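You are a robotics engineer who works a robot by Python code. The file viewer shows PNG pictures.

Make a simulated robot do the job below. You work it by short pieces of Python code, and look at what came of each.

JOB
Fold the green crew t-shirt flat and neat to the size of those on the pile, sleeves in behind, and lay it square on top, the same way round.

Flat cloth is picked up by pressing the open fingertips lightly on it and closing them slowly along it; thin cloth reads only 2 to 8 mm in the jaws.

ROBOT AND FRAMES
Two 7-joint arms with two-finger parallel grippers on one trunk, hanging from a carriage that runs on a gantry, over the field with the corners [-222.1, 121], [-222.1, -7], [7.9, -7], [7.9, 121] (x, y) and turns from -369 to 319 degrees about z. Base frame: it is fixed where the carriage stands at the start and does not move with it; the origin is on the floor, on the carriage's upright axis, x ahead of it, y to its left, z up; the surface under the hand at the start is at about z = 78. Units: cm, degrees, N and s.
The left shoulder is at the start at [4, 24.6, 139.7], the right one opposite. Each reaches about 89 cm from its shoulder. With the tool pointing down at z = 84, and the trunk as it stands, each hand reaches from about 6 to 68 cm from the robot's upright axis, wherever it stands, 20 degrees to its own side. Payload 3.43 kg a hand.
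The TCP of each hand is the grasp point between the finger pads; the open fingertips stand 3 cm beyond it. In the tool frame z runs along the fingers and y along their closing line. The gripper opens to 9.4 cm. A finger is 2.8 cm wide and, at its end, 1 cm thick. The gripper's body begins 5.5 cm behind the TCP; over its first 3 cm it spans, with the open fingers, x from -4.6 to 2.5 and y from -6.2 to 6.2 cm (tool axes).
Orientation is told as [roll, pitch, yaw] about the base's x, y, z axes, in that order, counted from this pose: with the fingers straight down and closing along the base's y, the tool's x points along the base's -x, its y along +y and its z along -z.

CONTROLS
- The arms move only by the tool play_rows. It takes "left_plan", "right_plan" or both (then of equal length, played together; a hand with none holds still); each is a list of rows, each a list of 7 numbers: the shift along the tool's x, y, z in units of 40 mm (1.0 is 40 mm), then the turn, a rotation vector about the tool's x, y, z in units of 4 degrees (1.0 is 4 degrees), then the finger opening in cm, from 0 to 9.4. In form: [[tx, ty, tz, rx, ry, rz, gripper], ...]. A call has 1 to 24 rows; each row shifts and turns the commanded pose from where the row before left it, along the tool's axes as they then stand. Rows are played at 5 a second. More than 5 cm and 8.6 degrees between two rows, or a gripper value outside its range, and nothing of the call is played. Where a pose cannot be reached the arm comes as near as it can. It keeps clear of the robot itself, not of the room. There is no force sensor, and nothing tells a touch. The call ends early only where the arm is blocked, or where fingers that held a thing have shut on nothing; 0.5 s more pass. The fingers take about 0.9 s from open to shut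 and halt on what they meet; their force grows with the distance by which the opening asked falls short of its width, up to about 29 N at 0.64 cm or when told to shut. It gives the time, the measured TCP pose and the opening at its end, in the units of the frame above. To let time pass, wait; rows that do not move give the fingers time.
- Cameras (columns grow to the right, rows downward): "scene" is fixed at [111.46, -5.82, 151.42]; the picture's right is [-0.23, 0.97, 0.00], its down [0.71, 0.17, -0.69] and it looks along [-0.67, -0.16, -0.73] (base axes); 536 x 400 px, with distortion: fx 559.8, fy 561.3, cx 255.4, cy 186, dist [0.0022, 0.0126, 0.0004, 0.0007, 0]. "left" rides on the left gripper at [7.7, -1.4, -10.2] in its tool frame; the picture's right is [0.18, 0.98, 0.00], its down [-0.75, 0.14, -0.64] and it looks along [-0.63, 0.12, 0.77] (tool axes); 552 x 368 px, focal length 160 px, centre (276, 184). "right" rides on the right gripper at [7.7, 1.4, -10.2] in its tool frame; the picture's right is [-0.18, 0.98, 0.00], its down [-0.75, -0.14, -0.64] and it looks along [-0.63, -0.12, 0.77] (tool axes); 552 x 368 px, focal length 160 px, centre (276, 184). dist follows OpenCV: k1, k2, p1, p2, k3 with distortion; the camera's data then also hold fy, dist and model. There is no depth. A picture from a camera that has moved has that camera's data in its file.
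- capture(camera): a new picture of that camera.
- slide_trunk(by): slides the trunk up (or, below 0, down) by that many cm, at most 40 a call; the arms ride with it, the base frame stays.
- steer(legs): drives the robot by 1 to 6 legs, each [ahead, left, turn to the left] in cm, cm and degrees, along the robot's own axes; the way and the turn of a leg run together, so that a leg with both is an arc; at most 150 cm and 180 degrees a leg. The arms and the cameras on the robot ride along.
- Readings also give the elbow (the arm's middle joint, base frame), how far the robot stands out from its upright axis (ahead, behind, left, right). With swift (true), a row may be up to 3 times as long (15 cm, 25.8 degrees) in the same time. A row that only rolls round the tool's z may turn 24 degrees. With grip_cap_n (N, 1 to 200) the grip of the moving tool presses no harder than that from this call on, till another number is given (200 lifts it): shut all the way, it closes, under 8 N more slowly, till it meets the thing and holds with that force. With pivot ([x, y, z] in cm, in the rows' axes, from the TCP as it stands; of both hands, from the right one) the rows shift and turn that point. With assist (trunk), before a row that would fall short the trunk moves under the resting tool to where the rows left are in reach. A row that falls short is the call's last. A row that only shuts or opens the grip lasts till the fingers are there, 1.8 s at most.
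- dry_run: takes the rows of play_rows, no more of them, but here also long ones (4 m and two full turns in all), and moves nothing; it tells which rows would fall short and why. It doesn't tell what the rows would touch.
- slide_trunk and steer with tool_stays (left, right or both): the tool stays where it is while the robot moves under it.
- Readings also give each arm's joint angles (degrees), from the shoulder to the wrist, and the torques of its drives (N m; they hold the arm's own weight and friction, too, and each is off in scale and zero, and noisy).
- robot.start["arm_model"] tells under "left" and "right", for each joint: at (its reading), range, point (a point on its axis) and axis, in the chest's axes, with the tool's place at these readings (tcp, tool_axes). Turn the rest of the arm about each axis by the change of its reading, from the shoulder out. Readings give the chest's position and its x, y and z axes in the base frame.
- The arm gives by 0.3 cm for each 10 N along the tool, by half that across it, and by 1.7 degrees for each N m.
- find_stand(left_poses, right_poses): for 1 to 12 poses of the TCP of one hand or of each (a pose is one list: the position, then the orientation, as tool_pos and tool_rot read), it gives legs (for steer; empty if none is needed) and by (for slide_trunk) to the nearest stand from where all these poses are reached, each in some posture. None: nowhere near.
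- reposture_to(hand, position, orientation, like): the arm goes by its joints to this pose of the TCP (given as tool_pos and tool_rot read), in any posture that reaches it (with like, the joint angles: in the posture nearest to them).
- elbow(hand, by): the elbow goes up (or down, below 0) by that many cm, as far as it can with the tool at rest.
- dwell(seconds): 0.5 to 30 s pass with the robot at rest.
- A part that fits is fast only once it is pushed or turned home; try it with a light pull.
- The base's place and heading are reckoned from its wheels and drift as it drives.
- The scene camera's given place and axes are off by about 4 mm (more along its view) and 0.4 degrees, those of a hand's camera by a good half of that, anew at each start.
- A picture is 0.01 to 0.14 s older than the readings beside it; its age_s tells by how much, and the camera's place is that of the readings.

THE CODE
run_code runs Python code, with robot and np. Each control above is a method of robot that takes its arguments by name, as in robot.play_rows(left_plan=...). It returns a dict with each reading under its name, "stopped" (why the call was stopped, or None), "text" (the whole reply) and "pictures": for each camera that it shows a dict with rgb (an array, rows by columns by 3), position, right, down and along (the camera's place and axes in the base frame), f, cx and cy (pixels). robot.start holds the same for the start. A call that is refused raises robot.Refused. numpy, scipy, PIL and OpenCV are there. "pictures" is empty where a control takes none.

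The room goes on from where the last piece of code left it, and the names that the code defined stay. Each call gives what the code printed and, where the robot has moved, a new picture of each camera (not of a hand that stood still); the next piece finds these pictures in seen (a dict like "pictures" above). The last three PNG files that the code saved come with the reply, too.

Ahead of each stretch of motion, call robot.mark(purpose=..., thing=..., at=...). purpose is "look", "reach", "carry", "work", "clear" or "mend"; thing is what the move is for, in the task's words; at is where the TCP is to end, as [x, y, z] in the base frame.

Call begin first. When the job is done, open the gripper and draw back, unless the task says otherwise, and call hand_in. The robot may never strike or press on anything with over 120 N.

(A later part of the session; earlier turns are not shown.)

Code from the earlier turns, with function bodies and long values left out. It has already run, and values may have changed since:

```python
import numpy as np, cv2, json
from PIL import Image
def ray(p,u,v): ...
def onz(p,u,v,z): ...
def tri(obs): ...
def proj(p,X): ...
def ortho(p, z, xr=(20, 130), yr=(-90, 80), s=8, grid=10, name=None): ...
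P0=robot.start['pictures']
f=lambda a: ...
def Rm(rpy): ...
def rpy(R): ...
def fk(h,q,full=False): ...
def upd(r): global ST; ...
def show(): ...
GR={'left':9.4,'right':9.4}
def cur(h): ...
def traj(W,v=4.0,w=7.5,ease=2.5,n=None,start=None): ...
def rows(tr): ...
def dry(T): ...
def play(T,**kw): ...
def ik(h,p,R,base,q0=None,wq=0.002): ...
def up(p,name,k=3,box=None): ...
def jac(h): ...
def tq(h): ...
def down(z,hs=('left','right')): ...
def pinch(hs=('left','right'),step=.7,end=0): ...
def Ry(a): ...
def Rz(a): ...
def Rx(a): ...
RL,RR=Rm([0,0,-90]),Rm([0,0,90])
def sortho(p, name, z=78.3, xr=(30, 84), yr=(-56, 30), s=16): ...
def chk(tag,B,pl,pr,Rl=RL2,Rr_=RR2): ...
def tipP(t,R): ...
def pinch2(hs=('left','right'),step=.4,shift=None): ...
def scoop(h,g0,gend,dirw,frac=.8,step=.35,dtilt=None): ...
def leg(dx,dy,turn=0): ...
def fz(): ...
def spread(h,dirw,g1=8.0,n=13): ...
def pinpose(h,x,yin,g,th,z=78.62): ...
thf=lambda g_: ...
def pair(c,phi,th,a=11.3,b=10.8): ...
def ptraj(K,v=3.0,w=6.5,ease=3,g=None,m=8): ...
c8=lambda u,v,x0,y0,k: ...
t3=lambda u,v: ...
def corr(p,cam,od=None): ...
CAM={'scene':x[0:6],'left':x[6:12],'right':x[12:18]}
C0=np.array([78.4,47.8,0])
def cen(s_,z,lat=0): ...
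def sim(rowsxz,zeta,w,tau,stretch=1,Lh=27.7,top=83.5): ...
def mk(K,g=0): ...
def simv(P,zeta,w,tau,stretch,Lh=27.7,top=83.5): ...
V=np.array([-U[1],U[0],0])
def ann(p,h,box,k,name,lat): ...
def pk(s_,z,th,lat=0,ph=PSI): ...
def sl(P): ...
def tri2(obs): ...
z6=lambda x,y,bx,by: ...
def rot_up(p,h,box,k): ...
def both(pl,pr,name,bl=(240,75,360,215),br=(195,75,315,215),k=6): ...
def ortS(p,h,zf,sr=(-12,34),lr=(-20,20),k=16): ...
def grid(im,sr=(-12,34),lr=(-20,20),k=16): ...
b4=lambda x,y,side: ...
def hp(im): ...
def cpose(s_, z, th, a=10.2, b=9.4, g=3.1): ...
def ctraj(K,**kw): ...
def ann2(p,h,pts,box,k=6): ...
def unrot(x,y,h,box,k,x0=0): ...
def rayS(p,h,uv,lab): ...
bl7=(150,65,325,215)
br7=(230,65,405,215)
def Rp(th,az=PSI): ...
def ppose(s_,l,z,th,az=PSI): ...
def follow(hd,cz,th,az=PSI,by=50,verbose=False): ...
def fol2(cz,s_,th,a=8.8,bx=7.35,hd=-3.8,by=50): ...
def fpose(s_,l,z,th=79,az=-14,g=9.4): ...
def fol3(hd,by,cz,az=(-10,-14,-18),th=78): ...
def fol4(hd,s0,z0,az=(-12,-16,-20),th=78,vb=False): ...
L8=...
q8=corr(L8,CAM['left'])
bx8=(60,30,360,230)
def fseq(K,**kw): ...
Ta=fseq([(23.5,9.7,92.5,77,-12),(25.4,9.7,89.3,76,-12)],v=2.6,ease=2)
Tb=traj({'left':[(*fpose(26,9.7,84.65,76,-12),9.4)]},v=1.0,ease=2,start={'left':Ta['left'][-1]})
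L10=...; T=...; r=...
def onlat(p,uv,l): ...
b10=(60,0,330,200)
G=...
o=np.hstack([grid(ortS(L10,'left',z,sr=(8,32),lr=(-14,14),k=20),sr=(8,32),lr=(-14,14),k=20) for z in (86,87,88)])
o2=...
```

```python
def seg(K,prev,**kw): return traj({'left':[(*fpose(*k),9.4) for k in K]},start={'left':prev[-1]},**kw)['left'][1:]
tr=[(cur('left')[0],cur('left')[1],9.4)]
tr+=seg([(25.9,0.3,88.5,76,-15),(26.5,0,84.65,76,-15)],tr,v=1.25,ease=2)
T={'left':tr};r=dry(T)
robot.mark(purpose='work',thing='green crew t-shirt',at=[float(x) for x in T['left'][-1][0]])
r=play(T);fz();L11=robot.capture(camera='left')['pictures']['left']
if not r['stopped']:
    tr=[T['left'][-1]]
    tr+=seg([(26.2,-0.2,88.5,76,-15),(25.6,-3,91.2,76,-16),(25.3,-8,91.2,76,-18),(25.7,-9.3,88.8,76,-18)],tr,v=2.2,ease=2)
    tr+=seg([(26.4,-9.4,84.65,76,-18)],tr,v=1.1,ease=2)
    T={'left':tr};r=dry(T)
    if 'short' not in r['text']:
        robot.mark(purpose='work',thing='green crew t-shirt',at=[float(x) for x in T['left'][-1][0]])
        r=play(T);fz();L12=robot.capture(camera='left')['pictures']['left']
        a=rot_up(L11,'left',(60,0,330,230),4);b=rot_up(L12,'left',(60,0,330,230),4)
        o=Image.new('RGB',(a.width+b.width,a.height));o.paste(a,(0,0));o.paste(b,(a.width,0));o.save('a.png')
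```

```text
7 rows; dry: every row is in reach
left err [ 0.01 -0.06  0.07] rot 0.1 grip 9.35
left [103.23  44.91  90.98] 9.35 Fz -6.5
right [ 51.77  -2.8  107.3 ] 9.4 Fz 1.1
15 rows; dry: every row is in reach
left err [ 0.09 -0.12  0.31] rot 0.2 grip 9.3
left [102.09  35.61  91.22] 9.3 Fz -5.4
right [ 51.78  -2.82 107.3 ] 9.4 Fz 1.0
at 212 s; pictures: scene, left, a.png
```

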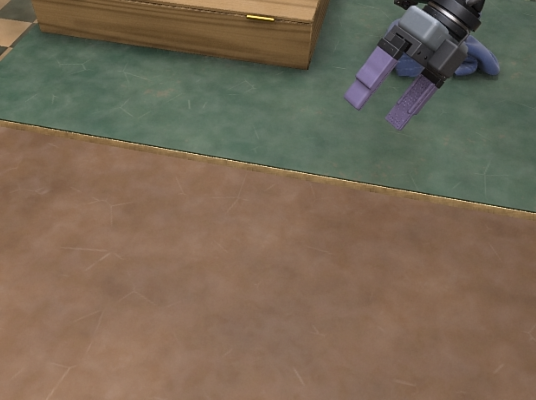

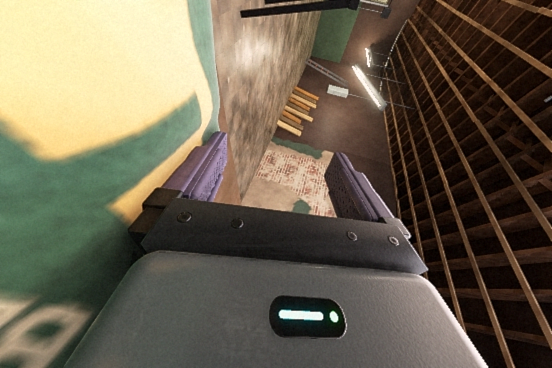

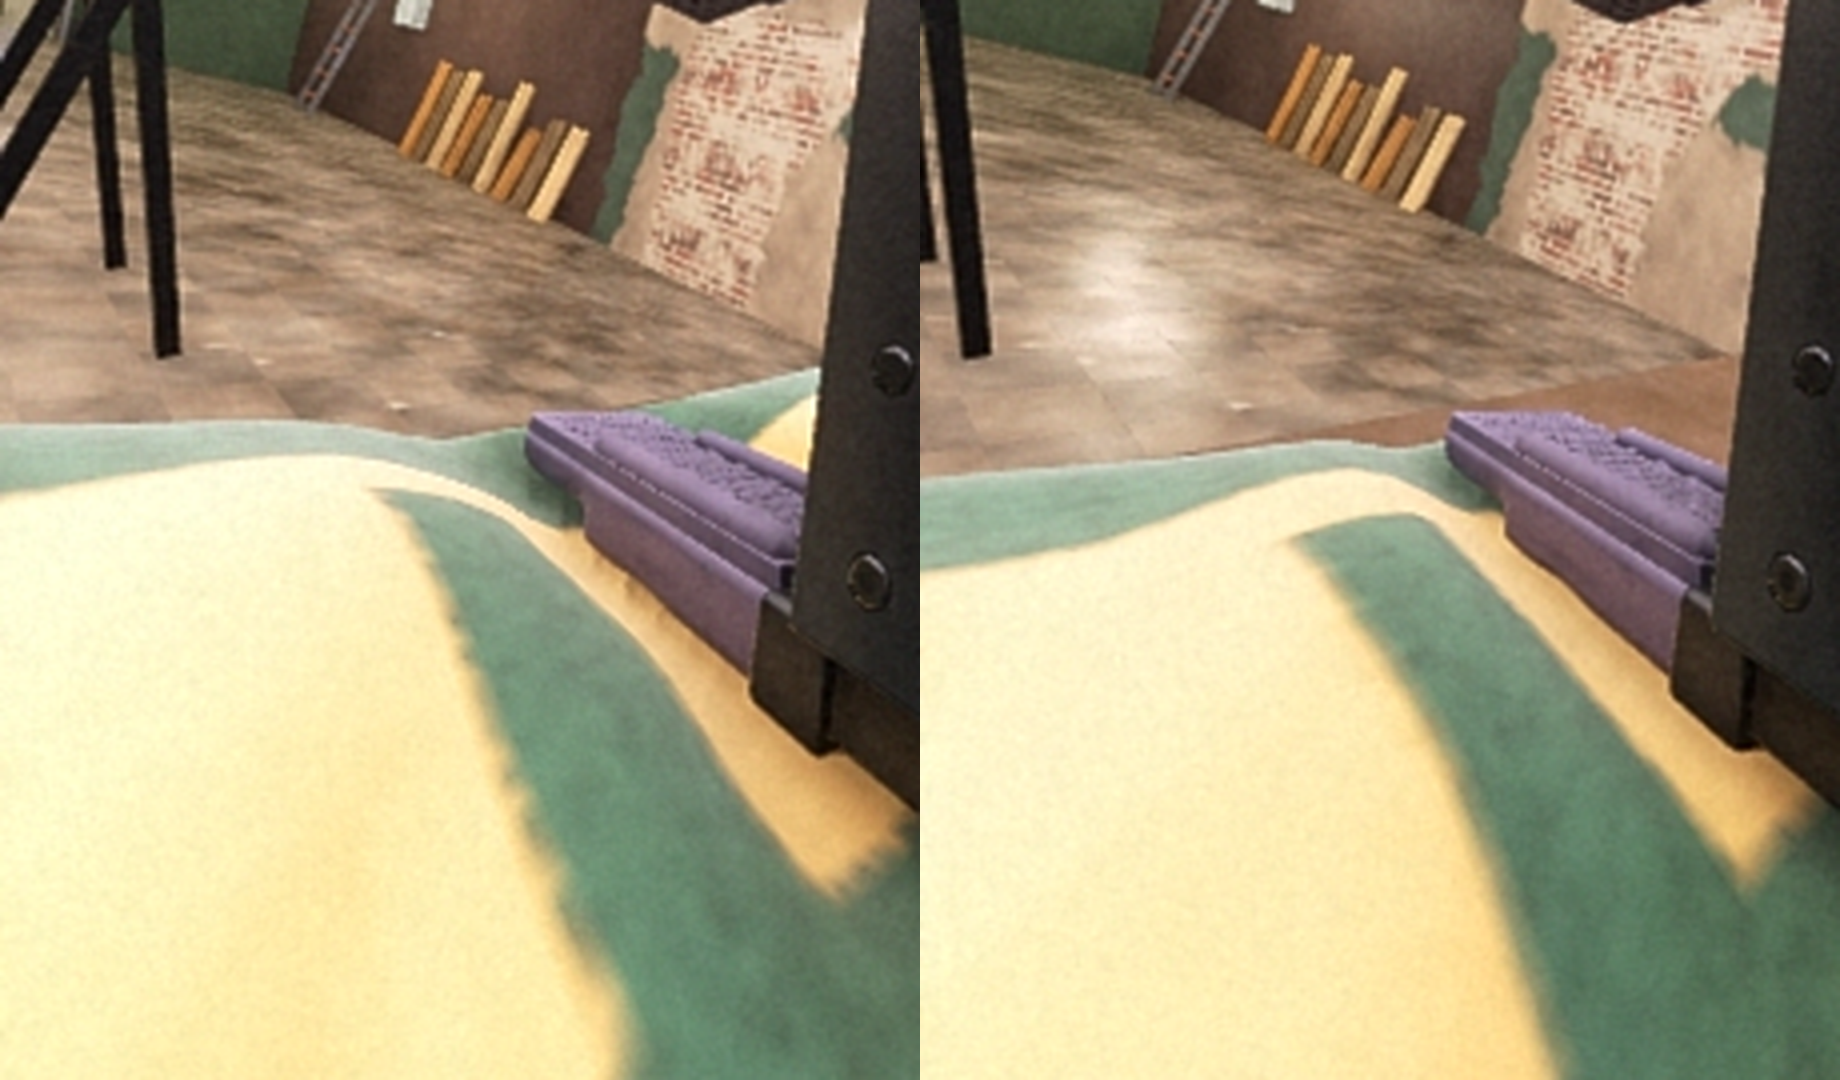

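```python
def tpose(s_,l,z,th,az=-12): R=Rz(az)@Ry(-th)@RL;return cen(s_,z,l)-3*R[:,2],R
p_,R_=cur('left')
T=traj({'left':[(p_+[0,0,5],R_,9.4),(*tpose(23.5,-3,101,68,-15),9.4),(*tpose(20,5.5,104,56),9.4)]},v=2.8,w=6,ease=2.5);r=dry(T)
if 'short' not in r['text']:
    robot.mark(purpose='clear',thing='green crew t-shirt',at=[float(x) for x in T['left'][-1][0]])
    r=play(T);show();L13=robot.capture(camera='left')['pictures']['left']
    rot_up(L13,'left',(0,20,280,250),5).save('a.png')
    o=np.hstack([grid(ortS(L13,'left',z)) for z in (85.5,87)]);Image.fromarray(o).save('b.png')
```

```text
11 rows; dry: every row is in reach
left err [-0.12  0.1  -0.25] rot 0.3 grip 9.4
time_s 214.7
stopped None
left_tool_pos [96.37, 51.44, 105.43]
left_tool_rot [56.0, -0.1, -102.3]
left_grip_width 9.4
left_joint angles [87.3, 73.9, -93.0, 83.3, -35.7, -32.3, 25.3]
left_elbow [57.8, 79.9, 124.0]
right_tool_pos [51.73, -2.82, 107.28]
right_tool_rot [-40.0, -0.1, 43.7]
right_grip_width 9.4
right_joint angles [83.2, 17.0, -70.1, 74.2, -79.5, -44.2, 48.1]
right_elbow [12.8, 1.4, 121.9]
robot x, y, heading [7.26, 50.34, -42.9]
chest position [7.34, 49.98, 124.75]
at 215 s; pictures: scene, left, a.png, b.png
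```

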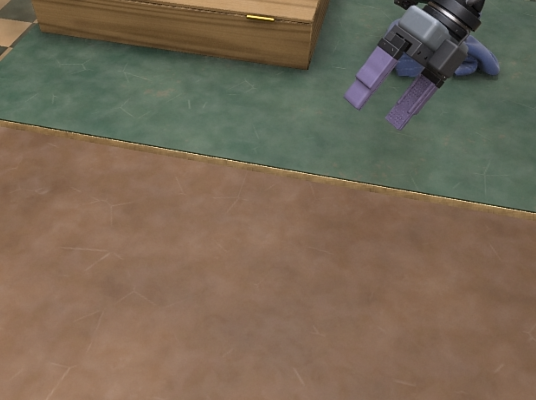

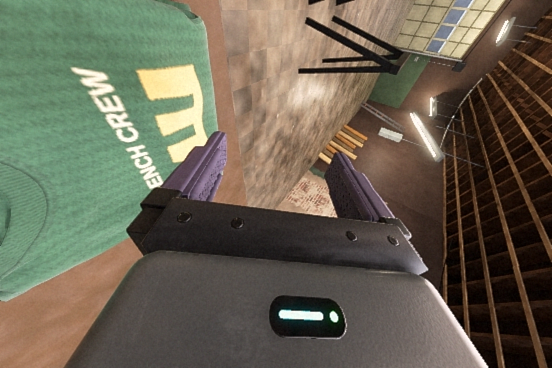

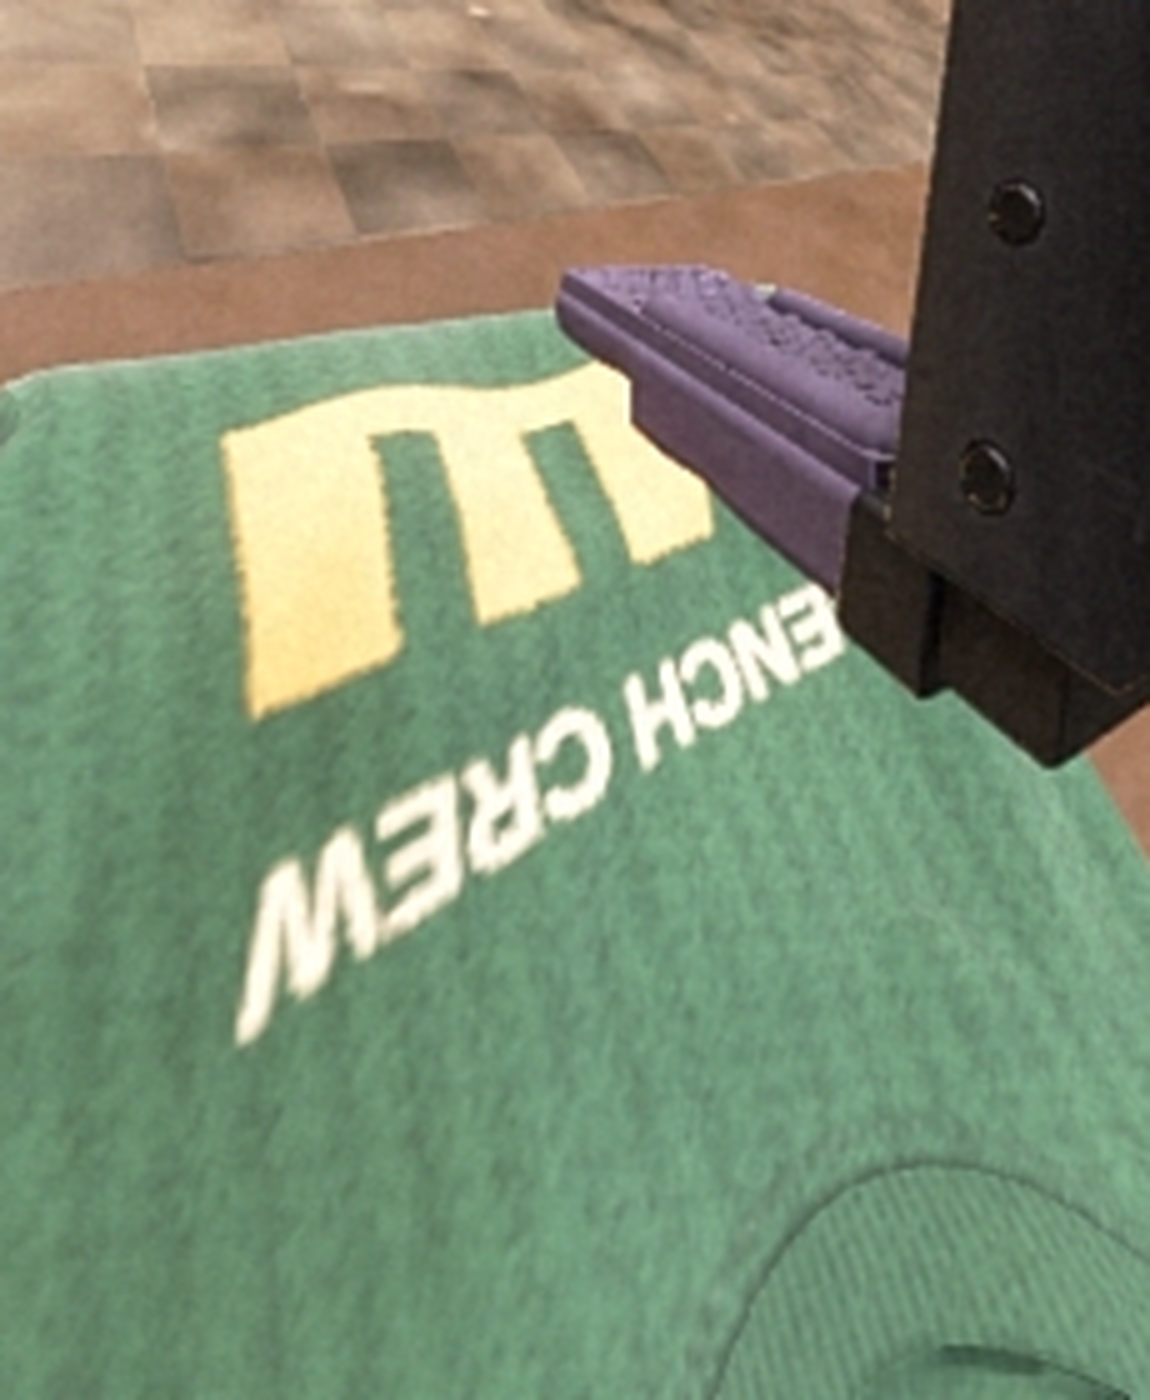

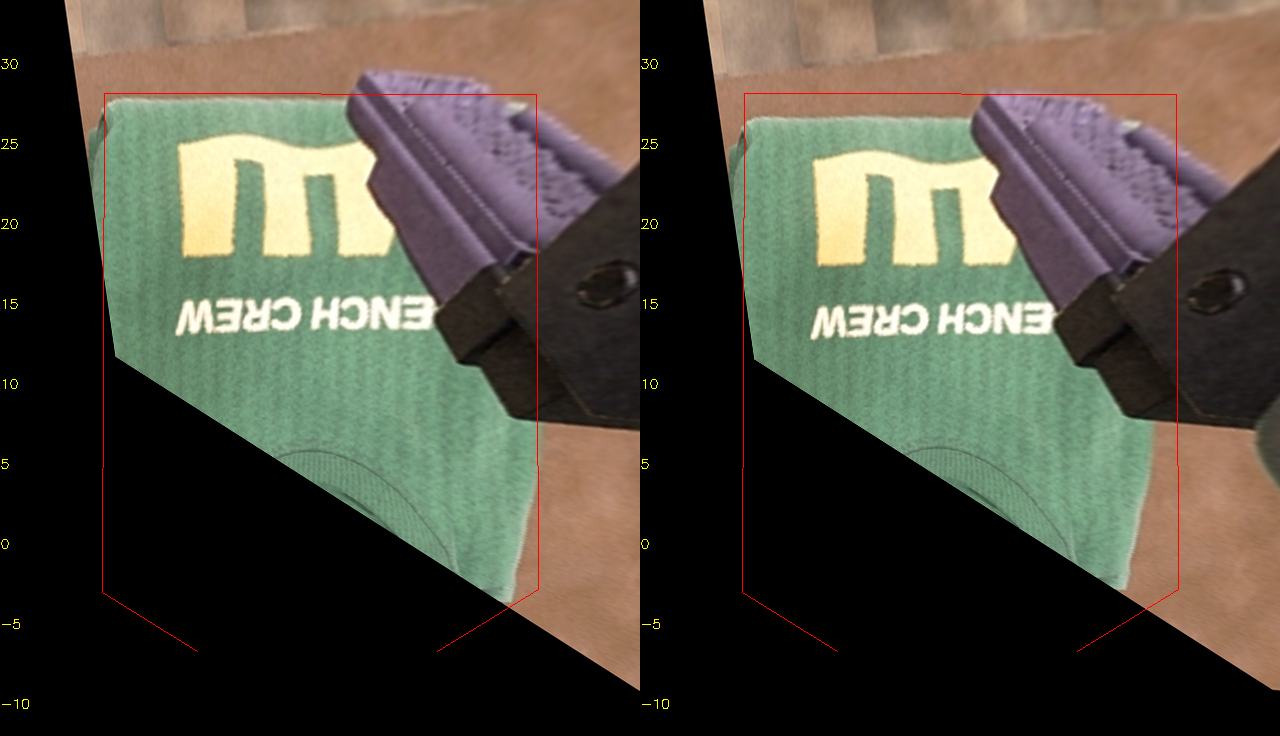

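```python
pf,Rf=tpose(3,7,108,40,-12)
T=traj({'left':[(pf,Rf,9.4)]},v=2.8,w=6,ease=2.5);r=dry(T)
q=None
for p,R,g in T['left']: q,e1,e2,el=ik('left',p,R,(7.34,49.98,-42.9,124.75),q,wq=.02);print(q,e1,e2,el)
```

```text
9 rows; dry: every row is in reach
[ 87.  74. -93.  83. -36. -32.  25.] 0.0 0.0 [ 58.  80. 124.]
[ 88.  74. -92.  85. -38. -33.  26.] 0.0 0.0 [ 58.  80. 124.]
[ 89.  76. -91.  89. -43. -33.  29.] 0.01 0.0 [ 57.  81. 124.]
[ 90.  78. -90.  93. -49. -34.  32.] 0.01 0.0 [ 57.  82. 125.]
[ 91.  79. -89.  97. -55. -34.  36.] 0.01 0.0 [ 56.  83. 125.]
[ 93.  81. -88. 100. -61. -33.  40.] 0.01 0.0 [ 56.  84. 125.]
[ 94.  82. -87. 104. -67. -32.  44.] 0.01 0.0 [ 55.  84. 126.]
[ 96.  83. -86. 107. -72. -30.  48.] 0.01 0.0 [ 55.  85. 126.]
[ 97.  83. -85. 110. -77. -29.  51.] 0.01 0.0 [ 55.  85. 126.]
[ 98.  84. -85. 111. -79. -28.  53.] 0.0 0.0 [ 55.  85. 126.]
at 215 s; pictures: scene
```

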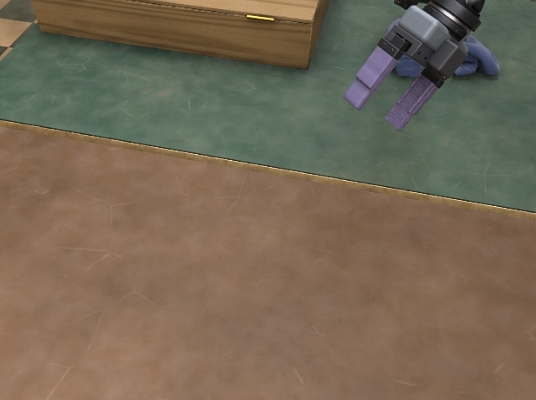

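```python
robot.mark(purpose='clear',thing='green crew t-shirt',at=[float(x) for x in pf])
r=play(T);show();L14=robot.capture(camera='left')['pictures']['left']
b14=(120,30,330,230)
rot_up(L14,'left',b14,6).save('a.png')
o=np.hstack([grid(ortS(L14,'left',z)) for z in (85,86.5)]);Image.fromarray(o).save('b.png')
```

```text
left err [ 0.01 -0.1  -0.03] rot 0.6 grip 9.4
time_s 217.0
stopped None
left_tool_pos [80.35, 54.68, 110.27]
left_tool_rot [40.2, 0.5, -101.8]
left_grip_width 9.4
left_joint angles [94.9, 83.4, -81.8, 111.0, -79.8, -28.8, 53.4]
left_elbow [54.9, 84.8, 125.8]
right_tool_pos [51.74, -2.81, 107.28]
right_tool_rot [-40.0, -0.1, 43.7]
right_grip_width 9.4
right_joint angles [83.2, 17.0, -70.1, 74.2, -79.5, -44.2, 48.1]
right_elbow [12.8, 1.4, 121.9]
robot x, y, heading [7.26, 50.34, -42.9]
chest position [7.35, 49.98, 124.75]
at 217 s; pictures: scene, left, a.png, b.png
```

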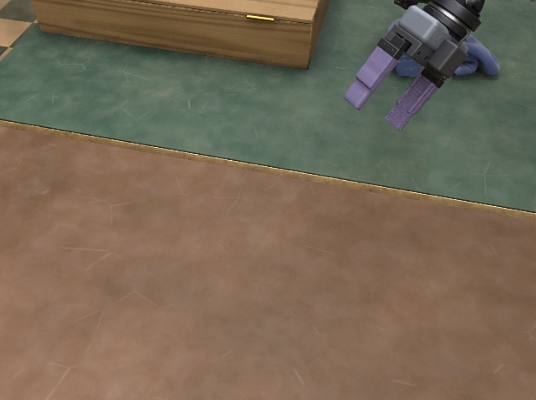

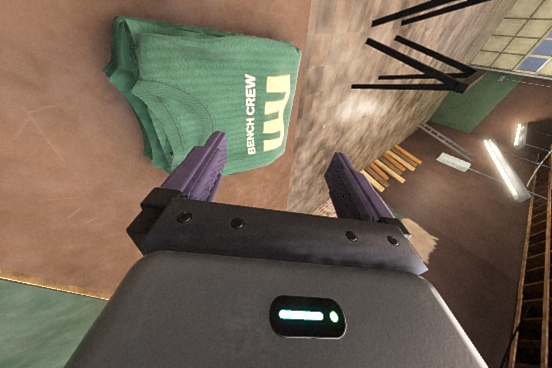

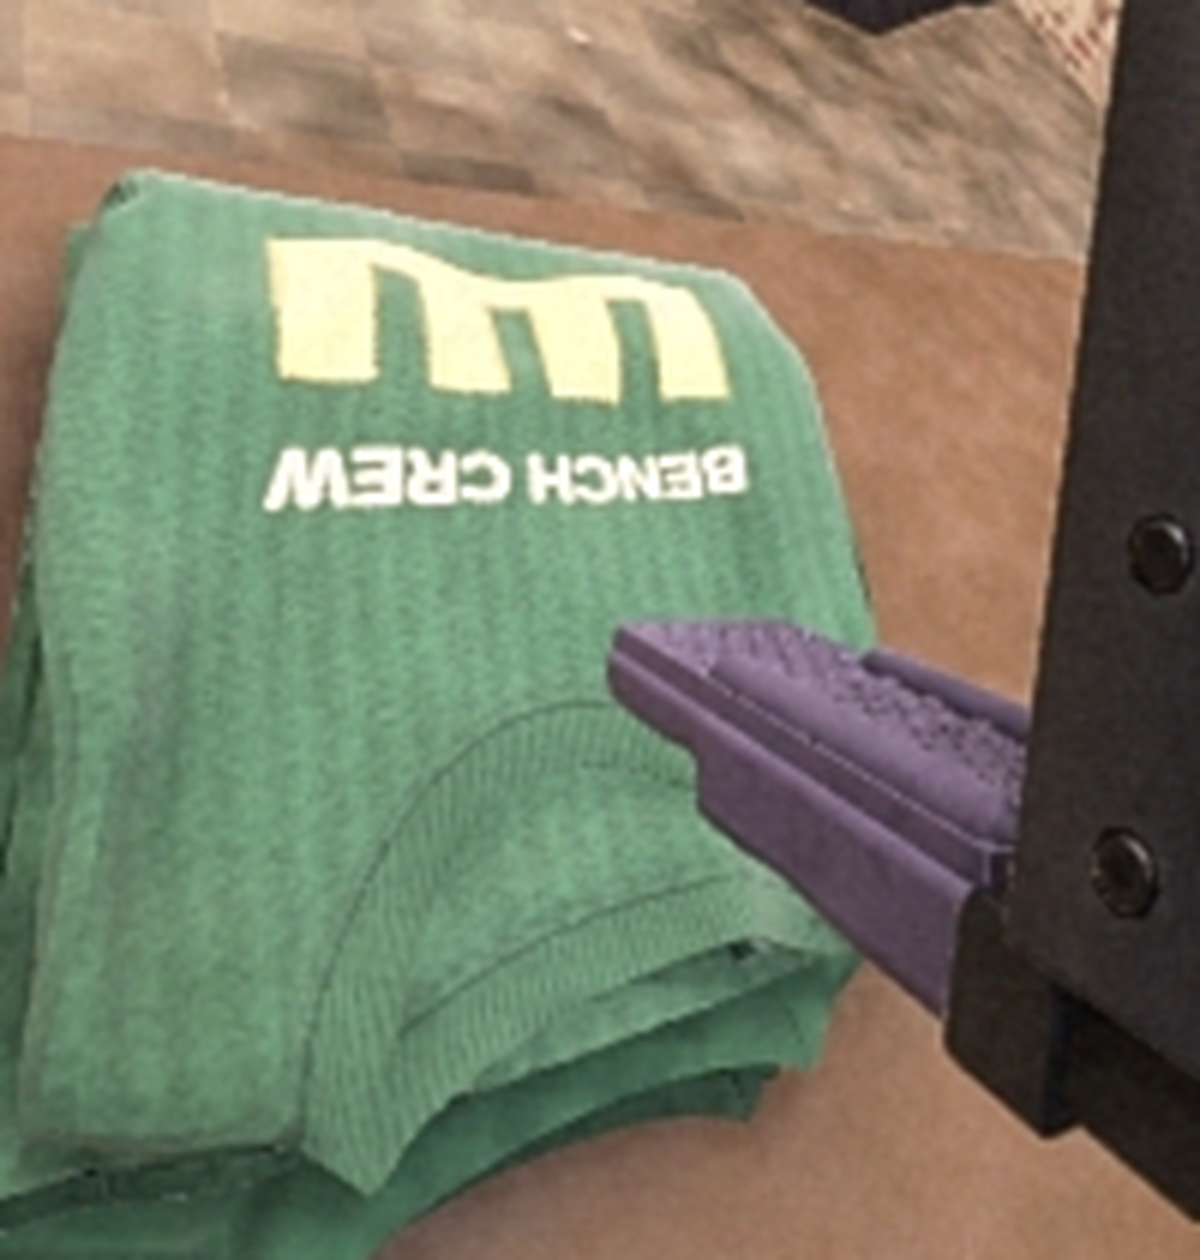

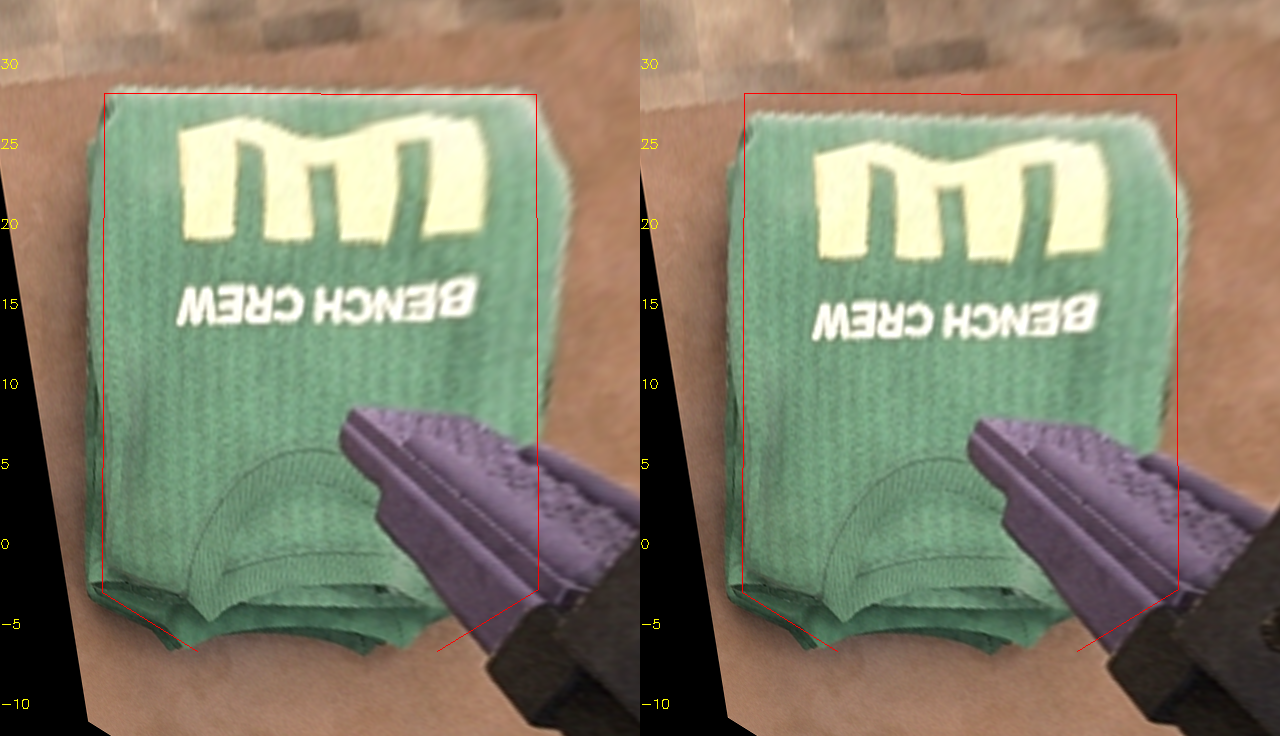

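```python
b13=(0,20,280,250)
F={'yL far':((222,436),(266,240)),'yL near':((253,718),(283,378)),'slot1 end':((371,433),(372,263)),'slot1 end in':((435,432),(413,280)),'slot2 end':((522,430),(491,307)),'bar2 near':((580,582),(510,391)),'bar3 near':((712,535),(614,404)),'W near':((240,1043),(266,510)),'far L corner':((25,378),(137,170)),'collar low':((930,1162),(575,703))}
for n,(a,b) in F.items():
    X,e=tri2([(L13,'left',*unrot(*a,'left',b13,5)),(L14,'left',*unrot(*b,'left',b14,6))]);print(n,sl(X),e)
rayS(L13,'left',unrot(300,333,'left',b13,5),'L13 far edge');rayS(L14,'left',unrot(330,207,'left',b14,6),'L14 far edge')
for nm,xy in (('far R corner',(735,272)),('R edge peak',(805,360)),('R edge mid',(870,620)),('L edge',(35,480))):
    o,d=ray(corr(L14,CAM['left']),*unrot(*xy,'left',b14,6));print(nm,[sl(o+d*(z-o[2])/d[2]).tolist() for z in (85.5,86.5,87.5,88.5)])
r=upd(robot.capture(camera='scene'));up(r['pictures']['scene'],'s.png',1);up(P0['scene'],'s0.png',1)
```

```text
yL far [24.3  9.1 86.5] [0.04, 0.04]
yL near [17.4  8.9 87.1] [0.04, 0.04]
slot1 end [22.9  5.9 87.4] [0.01, 0.01]
slot1 end in [22.7  4.3 87.1] [0.11, 0.11]
slot2 end [23.1  0.9 85.6] [0.01, 0.01]
bar2 near [17.6  1.3 86.9] [0.02, 0.02]
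bar3 near [17.5 -3.1 86.7] [0.1, 0.1]
W near [13.   9.1 86.2] [0.0, 0.0]
far L corner [27.1 13.  86.3] [0.02, 0.02]
collar low [ 5.1  0.7 88.7] [1.09, 1.09]
L13 far edge [  9.   14.  109.9] [[18.0, 10.5, 98.3], [22.0, 9.0, 93.2], [25.0, 7.9, 89.4], [28.0, 6.8, 85.5]]
L14 far edge [ -5.9  15.  117.1] [[18.0, 9.1, 94.6], [22.0, 8.1, 90.8], [25.0, 7.4, 88.0], [28.0, 6.7, 85.2]]
far R corner [[27.9, -12.6, 85.5], [26.9, -11.8, 86.5], [25.8, -10.9, 87.5], [24.7, -10.0, 88.5]]
R edge peak [[22.1, -15.2, 85.5], [21.2, -14.2, 86.5], [20.3, -13.3, 87.5], [19.4, -12.3, 88.5]]
R edge mid [[7.3, -13.3, 85.5], [6.9, -12.4, 86.5], [6.5, -11.5, 87.5], [6.1, -10.6, 88.5]]
L edge [[14.4, 14.5, 85.5], [13.8, 14.5, 86.5], [13.2, 14.5, 87.5], [12.5, 14.5, 88.5]]
at 217 s; pictures: s.png, s0.png
```

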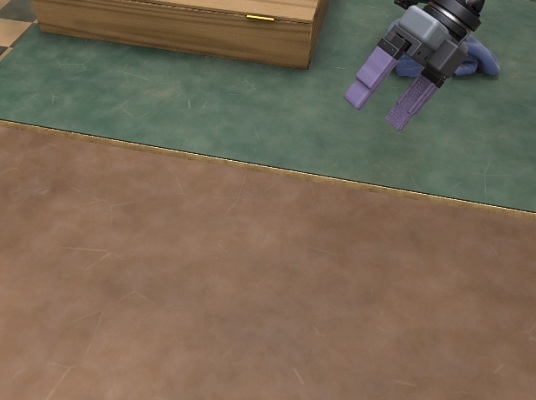

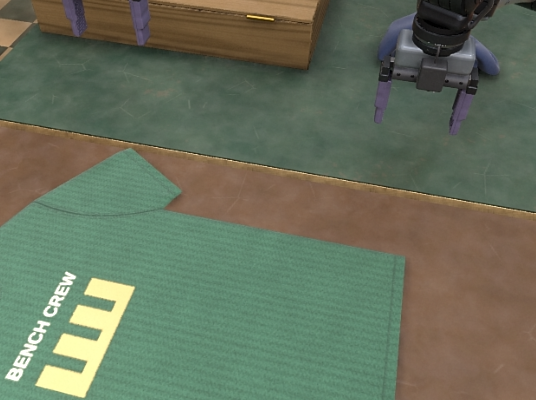

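Request:
hand_in()

```text
Handed in.
```

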